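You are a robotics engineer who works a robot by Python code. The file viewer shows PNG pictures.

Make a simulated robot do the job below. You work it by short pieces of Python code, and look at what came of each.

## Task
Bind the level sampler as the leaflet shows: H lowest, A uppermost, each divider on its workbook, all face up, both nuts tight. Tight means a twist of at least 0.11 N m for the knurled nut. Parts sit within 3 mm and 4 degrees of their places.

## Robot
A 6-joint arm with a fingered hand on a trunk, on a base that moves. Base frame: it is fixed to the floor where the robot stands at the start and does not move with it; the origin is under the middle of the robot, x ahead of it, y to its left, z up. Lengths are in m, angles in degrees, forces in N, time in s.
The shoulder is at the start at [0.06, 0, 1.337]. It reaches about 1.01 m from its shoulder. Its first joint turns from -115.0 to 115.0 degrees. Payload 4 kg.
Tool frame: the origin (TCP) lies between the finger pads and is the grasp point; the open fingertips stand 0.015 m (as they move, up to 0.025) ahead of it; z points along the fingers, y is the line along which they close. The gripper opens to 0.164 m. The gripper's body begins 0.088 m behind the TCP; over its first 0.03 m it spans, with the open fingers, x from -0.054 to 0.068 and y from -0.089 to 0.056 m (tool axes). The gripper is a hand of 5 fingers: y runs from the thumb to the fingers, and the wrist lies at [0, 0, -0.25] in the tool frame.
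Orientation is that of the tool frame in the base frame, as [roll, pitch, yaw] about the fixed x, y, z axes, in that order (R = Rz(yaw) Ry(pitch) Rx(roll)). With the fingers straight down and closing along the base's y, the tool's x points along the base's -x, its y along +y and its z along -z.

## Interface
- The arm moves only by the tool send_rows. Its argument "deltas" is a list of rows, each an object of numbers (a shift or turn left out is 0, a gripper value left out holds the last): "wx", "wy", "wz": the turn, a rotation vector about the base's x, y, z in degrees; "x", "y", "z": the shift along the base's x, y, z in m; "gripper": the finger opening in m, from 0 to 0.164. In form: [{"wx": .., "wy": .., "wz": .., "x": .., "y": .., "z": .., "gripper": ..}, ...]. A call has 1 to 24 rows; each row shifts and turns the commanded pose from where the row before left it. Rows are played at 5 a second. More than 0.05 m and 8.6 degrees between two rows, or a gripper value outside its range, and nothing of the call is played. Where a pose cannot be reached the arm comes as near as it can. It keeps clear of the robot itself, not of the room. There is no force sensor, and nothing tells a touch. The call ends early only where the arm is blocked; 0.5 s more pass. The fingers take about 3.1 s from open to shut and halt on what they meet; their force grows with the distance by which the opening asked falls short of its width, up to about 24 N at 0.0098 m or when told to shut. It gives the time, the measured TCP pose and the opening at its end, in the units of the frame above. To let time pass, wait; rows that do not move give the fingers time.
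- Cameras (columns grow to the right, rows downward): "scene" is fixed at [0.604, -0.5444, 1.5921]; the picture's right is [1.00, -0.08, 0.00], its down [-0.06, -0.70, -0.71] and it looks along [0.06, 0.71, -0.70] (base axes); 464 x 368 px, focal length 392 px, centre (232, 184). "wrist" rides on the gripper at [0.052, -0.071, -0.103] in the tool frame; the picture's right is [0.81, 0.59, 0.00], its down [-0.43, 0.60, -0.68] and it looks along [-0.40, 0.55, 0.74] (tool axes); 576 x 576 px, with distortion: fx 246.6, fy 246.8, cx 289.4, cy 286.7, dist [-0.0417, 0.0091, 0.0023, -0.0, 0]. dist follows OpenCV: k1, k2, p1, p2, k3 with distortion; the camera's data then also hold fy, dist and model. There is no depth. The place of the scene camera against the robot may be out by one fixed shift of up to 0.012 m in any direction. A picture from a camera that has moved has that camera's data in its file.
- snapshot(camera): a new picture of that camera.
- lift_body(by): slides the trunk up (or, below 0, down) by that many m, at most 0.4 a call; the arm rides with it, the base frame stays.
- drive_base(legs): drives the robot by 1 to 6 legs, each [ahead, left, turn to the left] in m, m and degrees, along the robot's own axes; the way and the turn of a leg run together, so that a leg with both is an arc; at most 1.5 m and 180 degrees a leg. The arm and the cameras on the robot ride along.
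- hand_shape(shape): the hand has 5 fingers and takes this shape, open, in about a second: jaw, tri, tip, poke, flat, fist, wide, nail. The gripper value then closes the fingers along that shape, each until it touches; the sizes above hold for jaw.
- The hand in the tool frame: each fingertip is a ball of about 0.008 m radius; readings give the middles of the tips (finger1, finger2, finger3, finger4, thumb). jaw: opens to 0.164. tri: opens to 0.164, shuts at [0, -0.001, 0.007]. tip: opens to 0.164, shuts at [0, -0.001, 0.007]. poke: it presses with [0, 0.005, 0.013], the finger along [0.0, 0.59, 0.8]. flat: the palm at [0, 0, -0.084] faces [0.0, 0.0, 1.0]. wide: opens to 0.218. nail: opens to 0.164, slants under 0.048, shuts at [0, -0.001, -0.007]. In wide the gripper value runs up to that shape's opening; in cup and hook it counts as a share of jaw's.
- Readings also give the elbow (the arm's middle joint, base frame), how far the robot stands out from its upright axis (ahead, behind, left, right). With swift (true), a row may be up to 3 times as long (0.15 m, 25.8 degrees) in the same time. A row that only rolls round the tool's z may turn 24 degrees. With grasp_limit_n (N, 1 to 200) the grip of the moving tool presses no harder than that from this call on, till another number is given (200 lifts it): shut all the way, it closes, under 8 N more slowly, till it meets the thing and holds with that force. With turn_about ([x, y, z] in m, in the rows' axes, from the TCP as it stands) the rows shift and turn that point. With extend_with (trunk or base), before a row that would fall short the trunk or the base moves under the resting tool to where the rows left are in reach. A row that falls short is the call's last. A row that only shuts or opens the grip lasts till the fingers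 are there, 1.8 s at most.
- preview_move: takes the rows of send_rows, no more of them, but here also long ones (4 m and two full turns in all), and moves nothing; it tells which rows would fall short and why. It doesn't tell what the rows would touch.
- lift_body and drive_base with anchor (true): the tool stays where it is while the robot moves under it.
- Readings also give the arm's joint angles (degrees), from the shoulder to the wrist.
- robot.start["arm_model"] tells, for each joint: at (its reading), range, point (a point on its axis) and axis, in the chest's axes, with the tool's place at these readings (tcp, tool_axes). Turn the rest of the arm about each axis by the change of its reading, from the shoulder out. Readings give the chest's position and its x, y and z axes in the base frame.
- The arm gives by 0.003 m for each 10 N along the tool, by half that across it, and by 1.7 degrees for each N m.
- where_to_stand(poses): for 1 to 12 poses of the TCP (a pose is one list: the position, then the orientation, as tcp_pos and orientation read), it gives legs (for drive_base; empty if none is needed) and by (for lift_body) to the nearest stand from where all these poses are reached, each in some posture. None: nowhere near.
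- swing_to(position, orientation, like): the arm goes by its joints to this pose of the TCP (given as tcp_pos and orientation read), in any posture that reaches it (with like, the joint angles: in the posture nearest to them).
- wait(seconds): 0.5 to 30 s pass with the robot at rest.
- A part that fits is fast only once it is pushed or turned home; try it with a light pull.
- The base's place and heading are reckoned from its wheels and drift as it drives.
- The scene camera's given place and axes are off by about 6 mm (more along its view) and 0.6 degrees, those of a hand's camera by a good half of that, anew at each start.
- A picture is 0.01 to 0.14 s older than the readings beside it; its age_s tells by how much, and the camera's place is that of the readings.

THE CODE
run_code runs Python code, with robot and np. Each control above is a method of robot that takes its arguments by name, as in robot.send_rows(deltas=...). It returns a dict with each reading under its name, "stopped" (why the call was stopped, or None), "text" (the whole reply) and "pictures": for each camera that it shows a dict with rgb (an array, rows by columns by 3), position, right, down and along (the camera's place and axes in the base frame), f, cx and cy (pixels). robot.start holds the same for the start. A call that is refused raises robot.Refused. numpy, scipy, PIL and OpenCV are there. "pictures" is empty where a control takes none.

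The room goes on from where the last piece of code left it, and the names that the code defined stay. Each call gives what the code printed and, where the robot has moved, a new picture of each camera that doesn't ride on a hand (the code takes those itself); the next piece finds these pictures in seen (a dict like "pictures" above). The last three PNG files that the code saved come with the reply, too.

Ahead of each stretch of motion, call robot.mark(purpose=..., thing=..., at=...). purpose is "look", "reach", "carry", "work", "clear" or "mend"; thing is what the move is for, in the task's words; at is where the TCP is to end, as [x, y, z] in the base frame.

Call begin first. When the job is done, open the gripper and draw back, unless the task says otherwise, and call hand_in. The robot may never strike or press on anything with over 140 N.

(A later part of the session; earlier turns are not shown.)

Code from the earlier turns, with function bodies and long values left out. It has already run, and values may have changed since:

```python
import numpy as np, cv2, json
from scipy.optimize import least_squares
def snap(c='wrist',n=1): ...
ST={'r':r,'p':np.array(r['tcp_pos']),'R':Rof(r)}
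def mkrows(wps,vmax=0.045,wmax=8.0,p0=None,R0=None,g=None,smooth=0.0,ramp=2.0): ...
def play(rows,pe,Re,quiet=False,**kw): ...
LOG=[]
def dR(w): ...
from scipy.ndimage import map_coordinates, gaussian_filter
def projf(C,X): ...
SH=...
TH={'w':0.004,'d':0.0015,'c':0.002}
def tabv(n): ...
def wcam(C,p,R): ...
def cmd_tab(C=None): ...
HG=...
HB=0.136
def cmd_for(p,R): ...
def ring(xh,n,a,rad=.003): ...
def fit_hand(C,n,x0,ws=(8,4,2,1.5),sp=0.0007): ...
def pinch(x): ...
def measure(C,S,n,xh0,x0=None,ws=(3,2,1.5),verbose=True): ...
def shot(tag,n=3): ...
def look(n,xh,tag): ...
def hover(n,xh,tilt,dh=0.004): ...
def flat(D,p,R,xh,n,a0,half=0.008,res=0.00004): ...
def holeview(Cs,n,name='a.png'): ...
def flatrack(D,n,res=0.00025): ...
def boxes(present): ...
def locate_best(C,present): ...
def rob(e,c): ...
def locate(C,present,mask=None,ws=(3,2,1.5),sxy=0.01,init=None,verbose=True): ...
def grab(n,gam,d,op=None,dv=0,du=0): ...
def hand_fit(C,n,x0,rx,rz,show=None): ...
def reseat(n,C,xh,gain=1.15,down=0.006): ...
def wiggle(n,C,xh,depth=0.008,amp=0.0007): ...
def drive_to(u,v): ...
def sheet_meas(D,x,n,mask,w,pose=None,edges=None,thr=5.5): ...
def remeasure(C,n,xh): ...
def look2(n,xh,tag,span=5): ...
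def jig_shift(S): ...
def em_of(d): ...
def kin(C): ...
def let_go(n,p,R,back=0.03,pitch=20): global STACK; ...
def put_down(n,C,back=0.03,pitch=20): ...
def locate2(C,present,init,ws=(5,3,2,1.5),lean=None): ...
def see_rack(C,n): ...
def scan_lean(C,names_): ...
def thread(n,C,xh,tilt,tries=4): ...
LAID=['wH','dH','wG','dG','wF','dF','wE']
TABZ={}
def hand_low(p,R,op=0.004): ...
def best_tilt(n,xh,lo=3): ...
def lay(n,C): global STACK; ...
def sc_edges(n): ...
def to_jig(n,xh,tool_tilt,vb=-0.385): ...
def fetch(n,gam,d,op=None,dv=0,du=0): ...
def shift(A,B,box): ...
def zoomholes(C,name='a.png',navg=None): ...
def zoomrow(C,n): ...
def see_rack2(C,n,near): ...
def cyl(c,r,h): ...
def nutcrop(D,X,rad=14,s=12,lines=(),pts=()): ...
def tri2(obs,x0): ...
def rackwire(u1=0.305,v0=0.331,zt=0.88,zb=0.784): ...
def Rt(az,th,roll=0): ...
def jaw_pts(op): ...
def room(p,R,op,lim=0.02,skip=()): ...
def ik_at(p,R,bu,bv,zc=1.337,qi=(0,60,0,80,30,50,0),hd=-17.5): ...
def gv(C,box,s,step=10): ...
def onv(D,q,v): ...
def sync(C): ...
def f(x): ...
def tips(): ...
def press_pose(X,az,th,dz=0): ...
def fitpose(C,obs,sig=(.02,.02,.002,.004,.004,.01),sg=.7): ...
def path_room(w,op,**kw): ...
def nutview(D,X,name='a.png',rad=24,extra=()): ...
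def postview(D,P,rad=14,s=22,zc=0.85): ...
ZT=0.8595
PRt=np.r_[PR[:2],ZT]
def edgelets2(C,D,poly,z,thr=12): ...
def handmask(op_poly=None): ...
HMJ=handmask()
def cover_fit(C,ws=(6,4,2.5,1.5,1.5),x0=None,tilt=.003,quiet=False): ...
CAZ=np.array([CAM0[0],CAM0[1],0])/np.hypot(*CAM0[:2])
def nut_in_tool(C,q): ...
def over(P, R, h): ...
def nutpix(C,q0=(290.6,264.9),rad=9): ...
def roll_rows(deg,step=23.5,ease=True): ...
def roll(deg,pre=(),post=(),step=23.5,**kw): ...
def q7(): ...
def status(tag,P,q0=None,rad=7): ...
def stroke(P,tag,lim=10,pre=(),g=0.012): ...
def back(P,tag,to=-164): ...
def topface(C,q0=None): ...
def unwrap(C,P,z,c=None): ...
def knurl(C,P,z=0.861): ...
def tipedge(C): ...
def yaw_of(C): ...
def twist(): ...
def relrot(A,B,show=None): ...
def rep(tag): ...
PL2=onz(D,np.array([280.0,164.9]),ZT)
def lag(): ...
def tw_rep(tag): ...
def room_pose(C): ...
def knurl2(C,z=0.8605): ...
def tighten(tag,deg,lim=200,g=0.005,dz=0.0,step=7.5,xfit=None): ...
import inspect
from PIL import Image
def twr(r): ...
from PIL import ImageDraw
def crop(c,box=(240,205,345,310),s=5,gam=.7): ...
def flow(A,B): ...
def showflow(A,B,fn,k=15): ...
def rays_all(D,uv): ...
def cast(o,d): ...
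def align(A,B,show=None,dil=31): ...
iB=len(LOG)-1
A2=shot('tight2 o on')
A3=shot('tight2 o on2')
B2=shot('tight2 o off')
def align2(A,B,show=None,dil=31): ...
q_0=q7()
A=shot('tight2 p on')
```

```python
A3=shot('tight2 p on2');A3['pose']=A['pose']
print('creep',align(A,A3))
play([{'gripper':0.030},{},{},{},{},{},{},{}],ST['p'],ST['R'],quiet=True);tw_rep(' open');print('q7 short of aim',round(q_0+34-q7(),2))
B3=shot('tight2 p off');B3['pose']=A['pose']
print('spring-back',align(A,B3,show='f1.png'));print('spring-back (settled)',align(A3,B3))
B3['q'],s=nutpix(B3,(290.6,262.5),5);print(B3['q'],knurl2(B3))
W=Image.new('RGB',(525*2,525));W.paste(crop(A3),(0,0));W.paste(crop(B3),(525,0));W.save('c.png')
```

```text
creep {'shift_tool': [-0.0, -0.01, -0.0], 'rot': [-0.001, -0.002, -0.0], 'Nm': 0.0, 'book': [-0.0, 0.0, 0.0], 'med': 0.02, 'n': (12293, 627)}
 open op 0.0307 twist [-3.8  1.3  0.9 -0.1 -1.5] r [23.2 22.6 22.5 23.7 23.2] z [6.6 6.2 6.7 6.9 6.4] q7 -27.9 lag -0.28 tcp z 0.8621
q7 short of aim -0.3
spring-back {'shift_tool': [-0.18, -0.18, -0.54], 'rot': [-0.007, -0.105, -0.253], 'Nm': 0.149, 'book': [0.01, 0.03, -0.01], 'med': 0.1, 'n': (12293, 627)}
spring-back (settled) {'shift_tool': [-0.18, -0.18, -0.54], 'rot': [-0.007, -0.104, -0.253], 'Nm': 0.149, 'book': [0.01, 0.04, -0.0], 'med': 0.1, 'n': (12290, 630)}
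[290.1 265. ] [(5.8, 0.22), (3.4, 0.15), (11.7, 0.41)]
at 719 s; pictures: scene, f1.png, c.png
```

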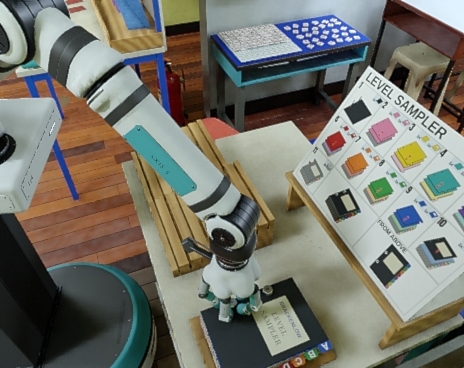

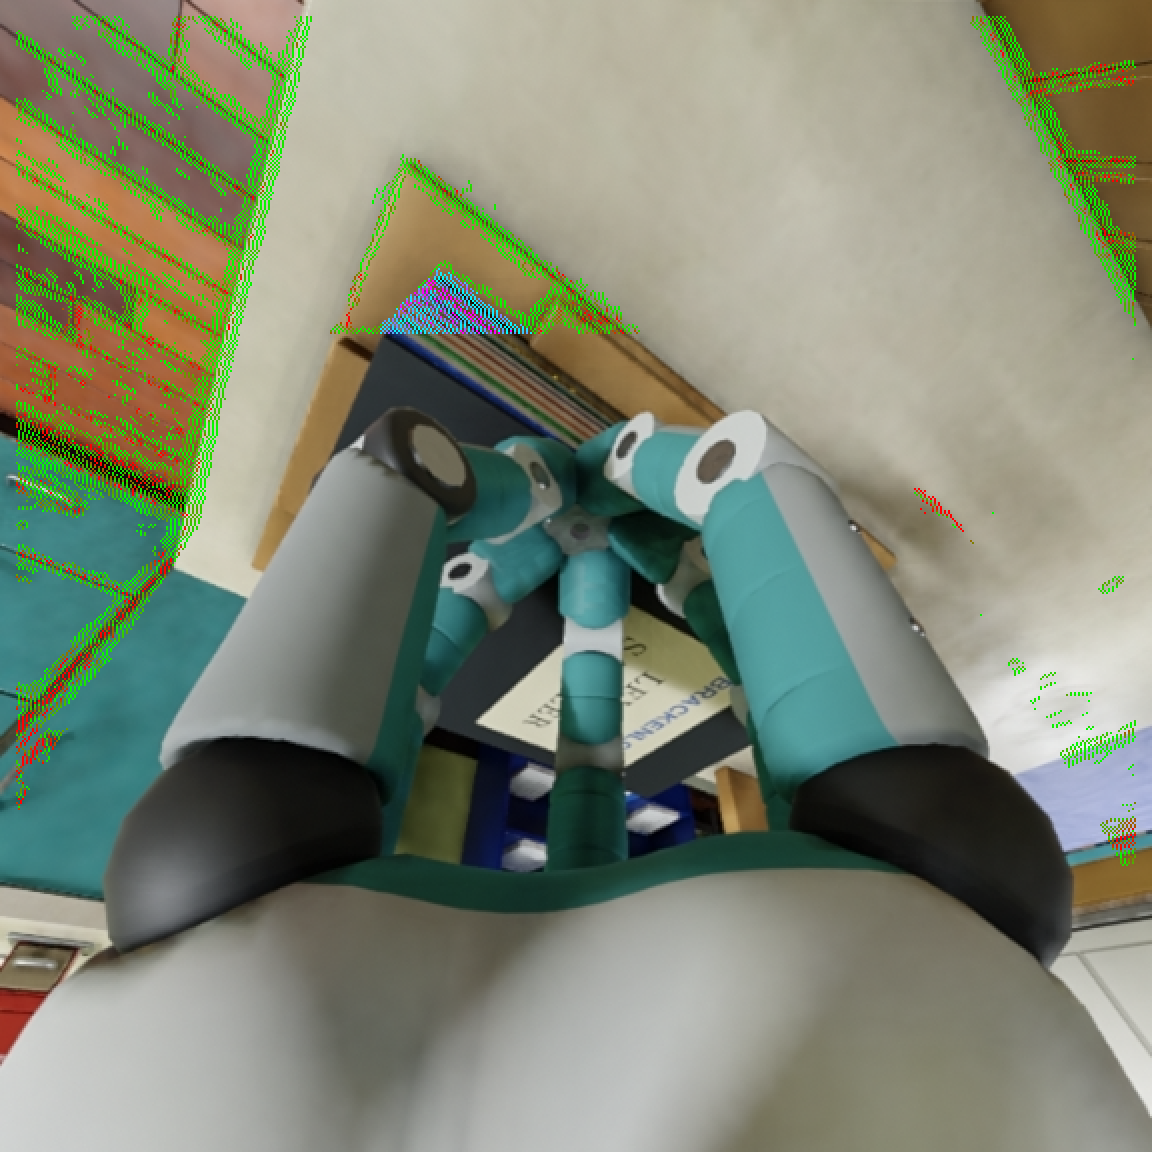

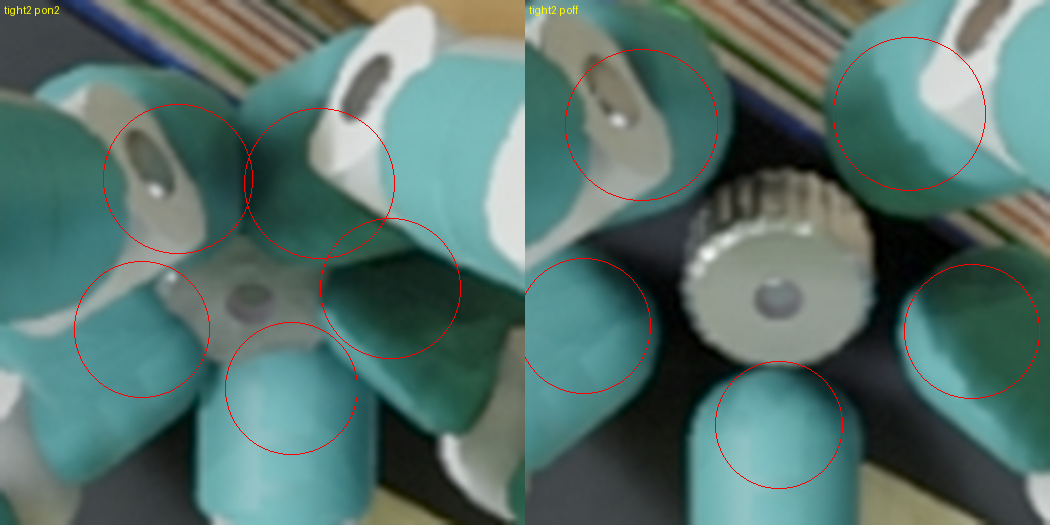

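```python
for i in range(186,len(LOG)):
    c=LOG[i]
    if 'x' in c: print(i,c['tag'],'q7',c['r']['joint angles'][6],'dev mm',np.round(c['x'][:3]*1e3,2),'deg',np.round(np.degrees(c['x'][3:6]),2),'top' in c and round((c['top']-ZT)*1e3,2))
print(cmd_tab())
```

```text
186 post1 d q7 -87.8 dev mm [-0.56 -1.05  1.51] deg [0.17 0.01 0.14] 4.86
187 post1 e q7 164.7 dev mm [ 0.9  -0.82  0.72] deg [-0.01  0.01 -0.22] -0.64
188 post1 f q7 -163.8 dev mm [ 0.41 -0.85 -0.85] deg [-0.68  0.36 -0.28] 3.28
190 post1 g q7 -163.0 dev mm [ 0.16 -0.28 -1.14] deg [-0.77  0.03 -0.42] 3.03
192 post1 h0 q7 -164.8 dev mm [ 0.2  -0.82 -0.69] deg [-0.45  0.01 -0.01] 2.15
194 post1 h1 q7 -163.3 dev mm [-0.78  0.42 -0.84] deg [-0.57  0.23  0.17] 2.91
196 post1 h2 q7 -164.4 dev mm [-1.05 -0.04 -0.94] deg [-0.6   0.29  0.29] 2.54
197 tight1 a q7 -164.2 dev mm [-0.82 -0.3   2.15] deg [-0.51  0.3   0.19] False
198 tight1 b q7 -127.6 dev mm [-0.8  -0.06  0.47] deg [-0.01  0.31  0.98] False
199 tight1 c q7 -127.1 dev mm [-1.35  0.13  0.48] deg [-0.01  0.24  0.77] 2.74
200 tight1 d q7 -126.9 dev mm [-0.8  -0.1   0.87] deg [-0.02  0.18  0.67] False
201 tight1 e q7 -65.7 dev mm [ 0.29 -0.88 -2.2 ] deg [0.01 0.01 0.4 ] False
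202 tight1 f q7 -66.6 dev mm [-0.67  0.58 -0.25] deg [-0.28 -0.17  0.61] 1.99
203 tight1 g q7 -66.6 dev mm [-0.83  0.73  0.56] deg [-0.2  -0.25  0.65] False
204 tight1 h q7 -46.9 dev mm [-0.4   0.59  0.46] deg [-0.15 -0.24  0.78] False
205 tight1 i q7 -31.1 dev mm [0.23 2.44 0.25] deg [-0.43 -0.03  1.19] False
206 tight1 j q7 -30.7 dev mm [-0.74  1.52  0.01] deg [-0.3  -0.    0.85] False
213 post2 a q7 -157.6 dev mm [-4.69  5.14 -1.03] deg [ 0.01 -0.12  0.03] False
214 post2 b q7 -160.7 dev mm [ 0.    0.   -0.05] deg [-0.04 -0.13  0.  ] False
215 post2 c q7 -160.8 dev mm [-0.36 -0.42  1.11] deg [-0.05 -0.16 -0.01] 4.91
216 post2 d q7 -164.3 dev mm [-0.37 -0.31  0.84] deg [-0.01 -0.33 -0.08] 4.08
218 post2 e q7 -164.2 dev mm [-0.16  1.17  1.11] deg [-0.19 -0.06 -1.69] 4.73
220 post2 f q7 -164.3 dev mm [-1.06  1.4   0.95] deg [-0.01 -0.28 -1.4 ] 3.64
222 post2 g q7 -164.4 dev mm [-1.37  0.98  0.75] deg [-0.19 -0.37 -0.92] 2.85
226 post2 h q7 -164.1 dev mm [-1.74  1.59  1.49] deg [-0.25 -0.15 -1.68] 3.01
227 tight2 g q7 -164.0 dev mm [-1.74  0.4   1.78] deg [-0.29 -0.09 -1.43] False
228 tight2 h q7 -145.5 dev mm [-2.05  0.88  0.64] deg [-0.34 -0.02 -1.41] False
230 tight2 j q7 -131.9 dev mm [-2.34  1.1   1.15] deg [-0.49 -0.26 -1.26] False
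231 tight2 k q7 -131.9 dev mm [-2.17  1.03  1.25] deg [-0.48 -0.32 -1.36] False
232 tight2 l on q7 -110.0 dev mm [-1.3   1.84  2.72] deg [-0.   -0.01 -1.25] False
233 tight2 l off q7 -109.9 dev mm [-2.12  1.97  1.91] deg [-0.   -0.01 -1.36] False
235 tight2 m q7 -109.9 dev mm [-2.57  1.84  2.78] deg [-0.   -0.01 -1.3 ] False
236 tight2 n on q7 -74.2 dev mm [ 0.  0. -0.] deg [0. 0. 0.] False
(array([0.1373, 0.1875, 0.8632]), array([[ 0.3024,  0.9532,  0.    ],
       [ 0.9532, -0.3024,  0.    ],
       [ 0.    ,  0.    , -1.    ]]))
at 719 s; pictures: none, as the robot has not moved
```

```python
p0,R0=cmd_tab()
K_=np.array([[.072,.188+.013,.85],[.282,.201,.85],[.282,.053,.85],[.072,.053,.85],[.072,.036,.845],[.282,.036,.845],PL2,PRt])
def simview(p,R,op,fn):
    D=wcam(B3,p,R);im=Image.new('RGB',(576,576),(200,200,190));d=ImageDraw.Draw(im);uv=projf(D,K_)
    d.polygon([tuple(q) for q in uv[:4]],fill=(40,40,40));d.line([tuple(uv[4]),tuple(uv[5])],fill=(255,0,0))
    for q in uv[6:]: d.ellipse([q[0]-6,q[1]-6,q[0]+6,q[1]+6],fill=(255,255,255))
    P,N=jaw_pts(op)
    for x,n in zip(P,N):
        if n in('cam',): continue
        X=p+R@x[:3];z=(X-D['position'])@D['along']
        if z<.02: continue
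        q=projf(D,X)[0];rr=x[3]*247/z
        if np.abs(q).max()<900: d.ellipse([q[0]-rr,q[1]-rr,q[0]+rr,q[1]+rr],fill=(0,150,150))
    return im
W=Image.new('RGB',(576*3,576))
cands=[(np.array([.165,.135,1.0]),dR([0,0,np.radians(-30)])@R0,.12),(np.array([.177,.12,1.0]),dR([0,0,np.radians(-36)])@R0,.164),(np.array([.177,.12,.98]),dR([0,0,np.radians(-36)])@R0,.05)]
for k,c in enumerate(cands): W.paste(simview(*c,None),(576*k,0));print((c[1]@CAZ).round(2))
W.save('c.png')
print(LAID); print(SH,TH)
```

```text
[-0.11  0.99  0.  ]
[-0.  1.  0.]
[-0.  1.  0.]
['wH', 'dH', 'wG', 'dG', 'wF', 'dF', 'wE', 'dE', 'wD', 'dD', 'wC', 'dC', 'wB', 'dB', 'wA', 'dA', 'cv']
{'dA': (0, 0), 'wG': (0, 1), 'dE': (0, 2), 'wD': (0, 3), 'dH': (0, 4), 'wB': (0, 5), 'dC': (0, 6), 'wF': (0, 7), 'cv': (0, 8), 'wC': (1, 0), 'dF': (1, 1), 'wH': (1, 2), 'wA': (1, 3), 'dB': (1, 4), 'wE': (1, 5), 'dG': (1, 6), 'dD': (1, 7)} {'w': np.float64(0.004030514456161162), 'd': 0.002, 'c': 0.002}
at 719 s; pictures: c.png
```

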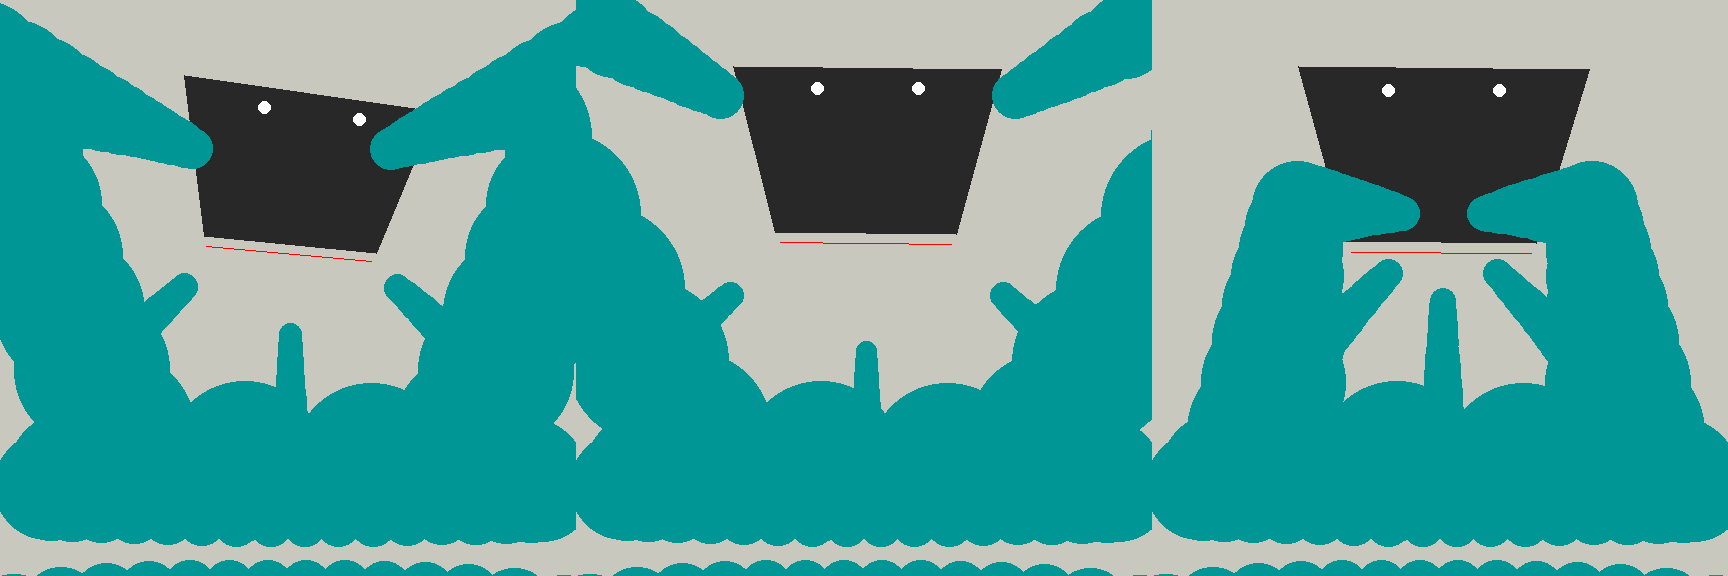

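```python
pT=np.array([.177,.135,1.0]);RT=dR([0,0,np.radians(-36)])@R0
w=[(p0+[0,0,.03],R0,.6),(pT,RT)]
print(path_room(w,.05))
robot.mark(purpose='clear',thing='knurled nut (far)',at=cmd_for(pT,RT)[0].round(4).tolist())
wp=[cmd_for(*x[:2])+tuple(x[2:]) for x in w]
rows,pe,Re=mkrows(wp,.025,6.0);rows[1]['gripper']=0.164
print(len(rows),robot.preview_move(deltas=rows)['text'][:200])
rows+=[{}]*max(0,15-len(rows))
r=play(rows,pe,Re);print(twist())
CF=shot('final a',5)
Image.fromarray(np.clip(CF['rgb'],0,255).astype(np.uint8)).resize((1152,1152),Image.LANCZOS).save('w.png')
```

```text
{'stack': ('f2', 4.5)}
10 every row is in reach
fingertips at the last pose, as now bent (base frame): [[0.695, -0.133, 0.992], [0.712, -0.154, 0.992], [0.696, -0.177, 0.991], [0.671, -0.169, 0.991], [0.671, -0.142, 0.991]]
t 721.7 stop None tcp [0.6902, -0.154, 0.998] [-179.7, 0.2, 55.3] open 0.1639 q [29.2, 42.4, 0.0, 72.4, -0.1, 65.2, 7.4] base [0.0515, 0.14, 1.9] trunk [-0.678, 0.312]
  err mm [ 1.1  1.  -0.5] deg [0.01 0.36 0.08]
(array([-0.1,  0.4, -0.5,  0.4, -0.1]), array([90.4, 90.3, 90.3, 90.4, 89.1]), array([7.6, 6.6, 7.5, 7. , 7.5]))
at 722 s; pictures: scene, w.png
```

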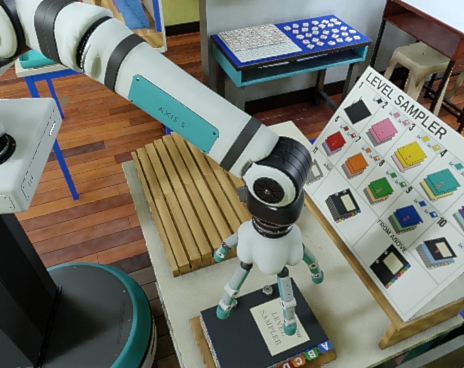

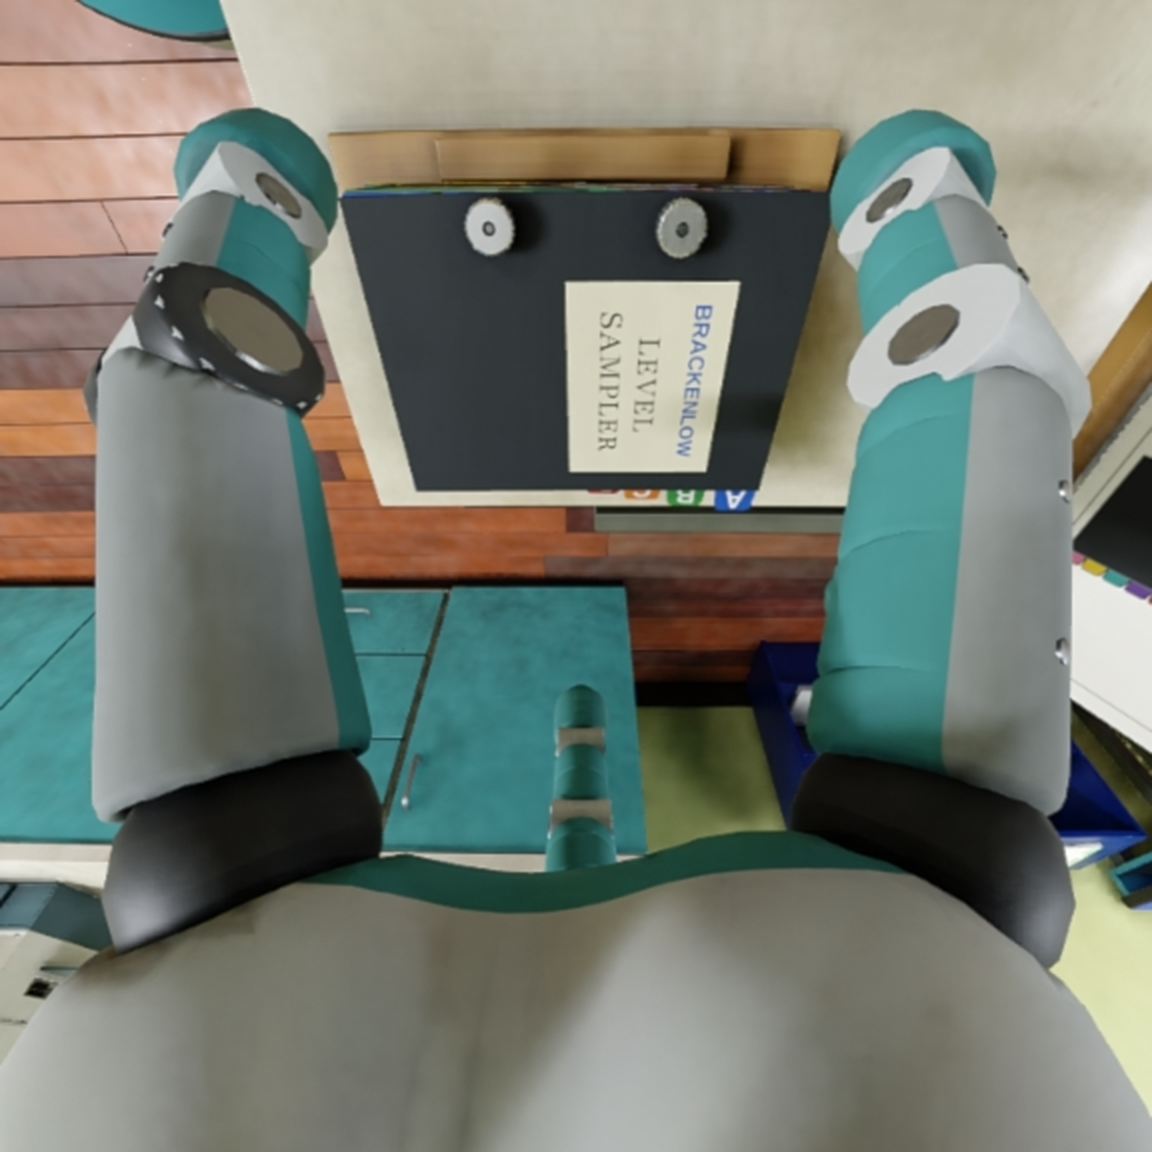

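```python
print('HB',HB,'HG',HG)
g=CF['rgb'].mean(2)
def edge_pts(g,a,b,n=40,w=4):
    a,b=np.array(a,float),np.array(b,float);t=(b-a)/np.linalg.norm(b-a);nr=np.array([-t[1],t[0]]);s=np.arange(-w,w+.01,.1);o=[]
    for f in np.linspace(0,1,n):
        c=a+(b-a)*f;P=c+s[:,None]*nr;v=np.mean([map_coordinates(g,[P[:,1]+k*t[1],P[:,0]+k*t[0]],order=1) for k in(-1,0,1)],0)
        lo,hi=v[:8].mean(),v[-8:].mean();m=(lo+hi)/2;i=np.nonzero((v[:-1]-m)*(v[1:]-m)<=0)[0]
        if len(i) and abs(hi-lo)>25: i=i[np.abs(s[i]).argmin()];o.append(c+nr*(s[i]+.1*(m-v[i])/(v[i+1]-v[i])))
    return np.array(o)
EL={'left':edge_pts(g,(176,125),(206,238)),'right':edge_pts(g,(411,125),(381.5,238)),'bot':edge_pts(g,(212,245),(288,244.5),w=3)}
LBL={'t':edge_pts(g,(286,140.3),(366,140.3)),'b':edge_pts(g,(288,235.3),(350,235.3),w=2.5),'l':edge_pts(g,(282.3,144),(284.3,232)),'r':edge_pts(g,(368.5,144),(353.7,232),w=3)}
pc,Rc=cmd_tab(CF);Dq=wcam(CF,pc,Rc)
def bp(D,P,z): o,d=rays_all(D,P);return o+d*((z-o[2])/d[:,2])[:,None]
for nm,P in list(EL.items())+[('lab '+k,v) for k,v in LBL.items()]:
    X=bp(Dq,P,.85);c=X.mean(0);d=np.linalg.svd(X-c)[2][0];print(nm,len(P),c.round(4),'dir',round((np.degrees(np.arctan2(d[1],d[0]))+45)%90-45,2))
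JL={'top':edge_pts(g,(170,65.5),(412,63.5),w=3)}
X=bp(Dq,JL['top'],.7896);c=X.mean(0);d=np.linalg.svd(X-c)[2][0];print('jig',c.round(4),round((np.degrees(np.arctan2(d[1],d[0]))+45)%90-45,2))
def circ_fit(g,c,r0,z):
    o=[]
    for a in np.radians(np.arange(0,360,6)):
        s=np.arange(r0-4,r0+4,.1);P=c+s[:,None]*[np.cos(a),np.sin(a)*1.12];v=map_coordinates(g,[P[:,1],P[:,0]],order=1);m=(v[:10].mean()+v[-10:].mean())/2;i=np.nonzero((v[:-1]>=m)&(v[1:]<m))[0]
        if len(i): o.append(P[i[-1]])
    X=bp(Dq,np.array(o),z);so=least_squares(lambda x:np.hypot(*(X[:,:2]-x[:2]).T)-x[2],np.r_[X[:,:2].mean(0),.01],loss='cauchy',f_scale=.0004);return so.x
for c in ((244,113.5),(340.5,114)):
    q,s=nutpix(CF,c,3);print('rim',circ_fit(g,np.array(c),12.5,.861).round(4),'hole',q,bp(Dq,np.array([q]),.861)[0].round(4))
a=(np.clip(CF['rgb'],0,255)/255)**.6*255;Image.fromarray(a.astype(np.uint8)).crop((155,55,430,270)).resize((275*5,215*5),Image.LANCZOS).save('c.png')
```

```text
HB 0.136 HG [[False False False ... False False False]
 [False False False ... False False False]
 [False False False ... False False False]
 ...
 [ True  True  True ...  True  True  True]
 [ True  True  True ...  True  True  True]
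 [ True  True  True ...  True  True  True]]
left 40 [0.0761 0.1238 0.85  ] dir 1.07
right 29 [0.2835 0.1181 0.85  ] dir 0.66
bot 40 [0.1288 0.0514 0.85  ] dir 1.0
lab t 40 [0.2087 0.1645 0.85  ] dir 0.83
lab b 40 [0.2108 0.065  0.85  ] dir 0.74
lab l 40 [0.1693 0.1184 0.85  ] dir 0.76
lab r 40 [0.2492 0.1195 0.85  ] dir 0.87
jig [0.1912 0.2189 0.7896] 0.83
rim [0.1383 0.1857 0.0096] hole [243.75 114.  ] [0.1379 0.1855 0.861 ]
rim [0.217  0.1861 0.0102] hole [340.75 114.5 ] [0.2174 0.1858 0.861 ]
at 722 s; pictures: c.png
```

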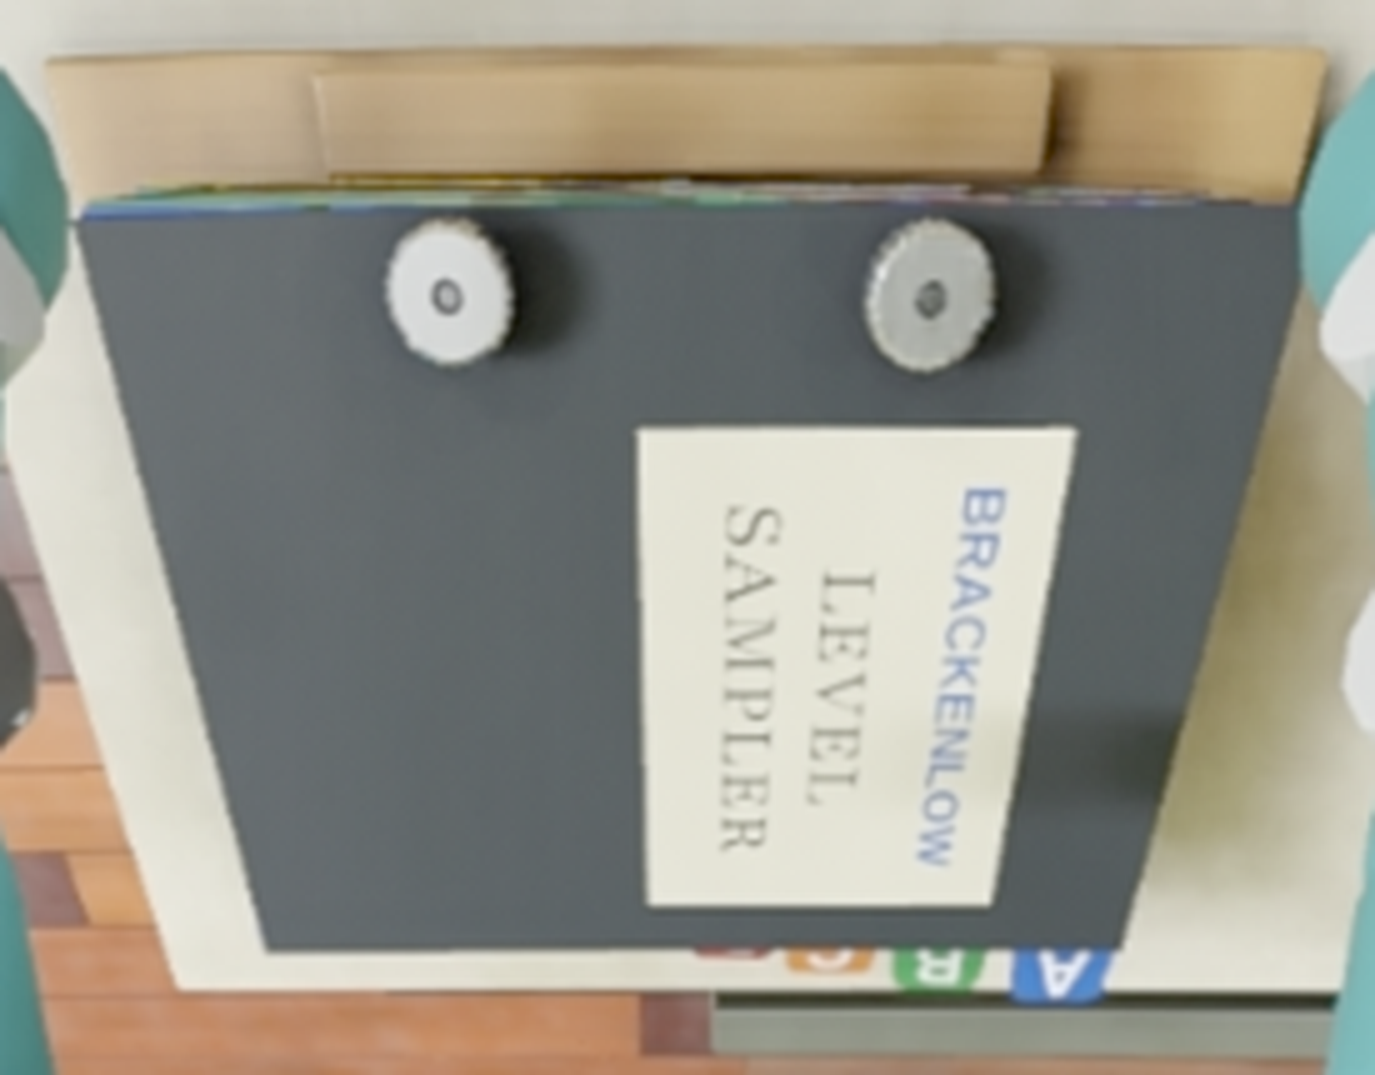

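```python
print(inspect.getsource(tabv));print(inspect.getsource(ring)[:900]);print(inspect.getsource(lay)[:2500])
def zoom(c,box,s,gam=.7):
    a=(np.clip(c['rgb'],0,255)/255)**gam*255;return Image.fromarray(a.astype(np.uint8)).crop(box).resize(((box[2]-box[0])*s,(box[3]-box[1])*s),Image.LANCZOS)
W=Image.new('RGB',(1500,1300))
W.paste(zoom(B2,(10,90,320,250),4),(0,0));W.paste(zoom(B3,(170,120,330,230),5),(0,650));W.paste(zoom(CF,(285,235,390,265),6),(820,650))
S=snap('scene',6);W.paste(zoom(S,(180,280,350,368),4),(820,850));W.save('c.png')
```

```text
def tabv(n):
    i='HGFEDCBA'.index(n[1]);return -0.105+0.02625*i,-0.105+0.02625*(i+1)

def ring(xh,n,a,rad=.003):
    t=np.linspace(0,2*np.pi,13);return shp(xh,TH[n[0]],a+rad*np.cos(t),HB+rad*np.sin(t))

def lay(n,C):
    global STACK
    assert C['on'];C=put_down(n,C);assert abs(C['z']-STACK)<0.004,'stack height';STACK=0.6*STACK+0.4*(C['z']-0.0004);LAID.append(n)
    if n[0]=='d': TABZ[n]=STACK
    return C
at 722 s; pictures: c.png
```

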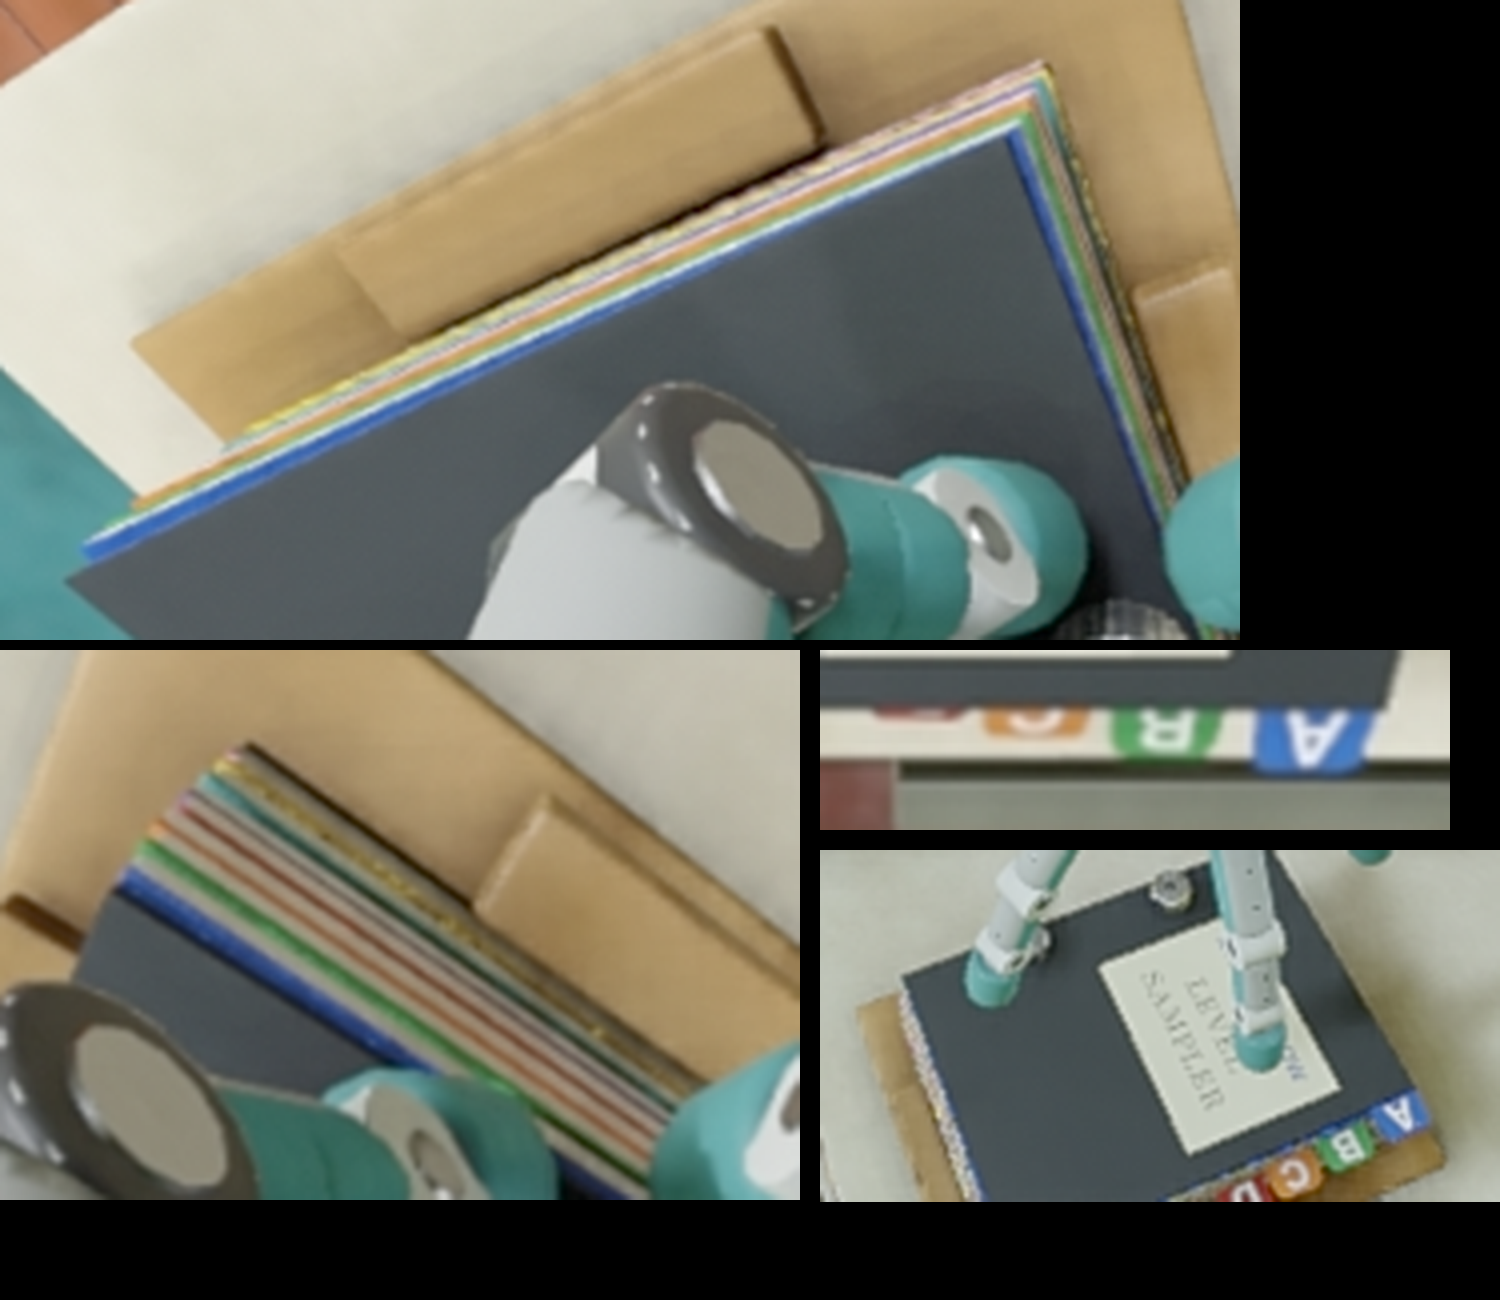

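```python
S=snap('scene',6);a=robot.start['pictures']['scene']['rgb']
W=Image.new('RGB',(464*4,368*2));W.paste(Image.fromarray(a).resize((928,736),Image.LANCZOS),(0,0));W.paste(Image.fromarray(np.clip(S['rgb'],0,255).astype(np.uint8)).resize((928,736),Image.LANCZOS),(928,0));W.save('c.png')
for n,(xa,xb,y) in {'dA':(357.3,377,247),'dB':(333.5,352,247),'dC':(312,329.5,246.5)}.items():
    X=bp(Dq,np.array([[xa-.5,y],[xb-.5,y]]),TABZ[n]);t=tabv(n);print(n,'tab off, mm',round((X[:,0].mean()-(.1783+(t[0]+t[1])/2*.992))*1e3,1))
```

```text
dA tab off, mm 2.3
dB tab off, mm -0.2
dC tab off, mm -1.1
at 722 s; pictures: c.png
```

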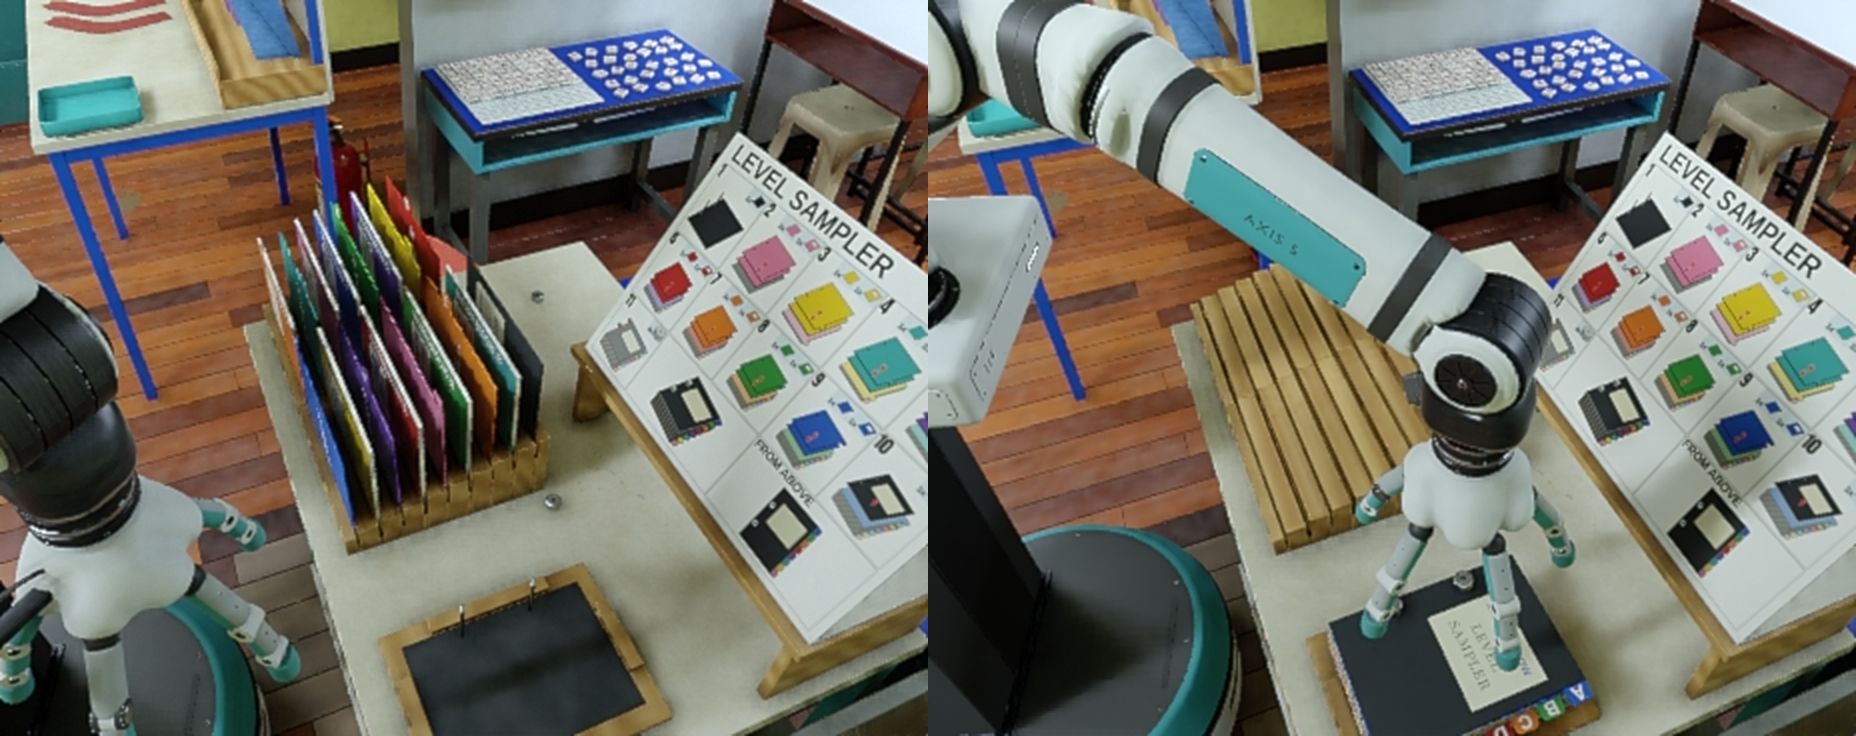

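Request:
hand_in()

```text
Handed in.
```

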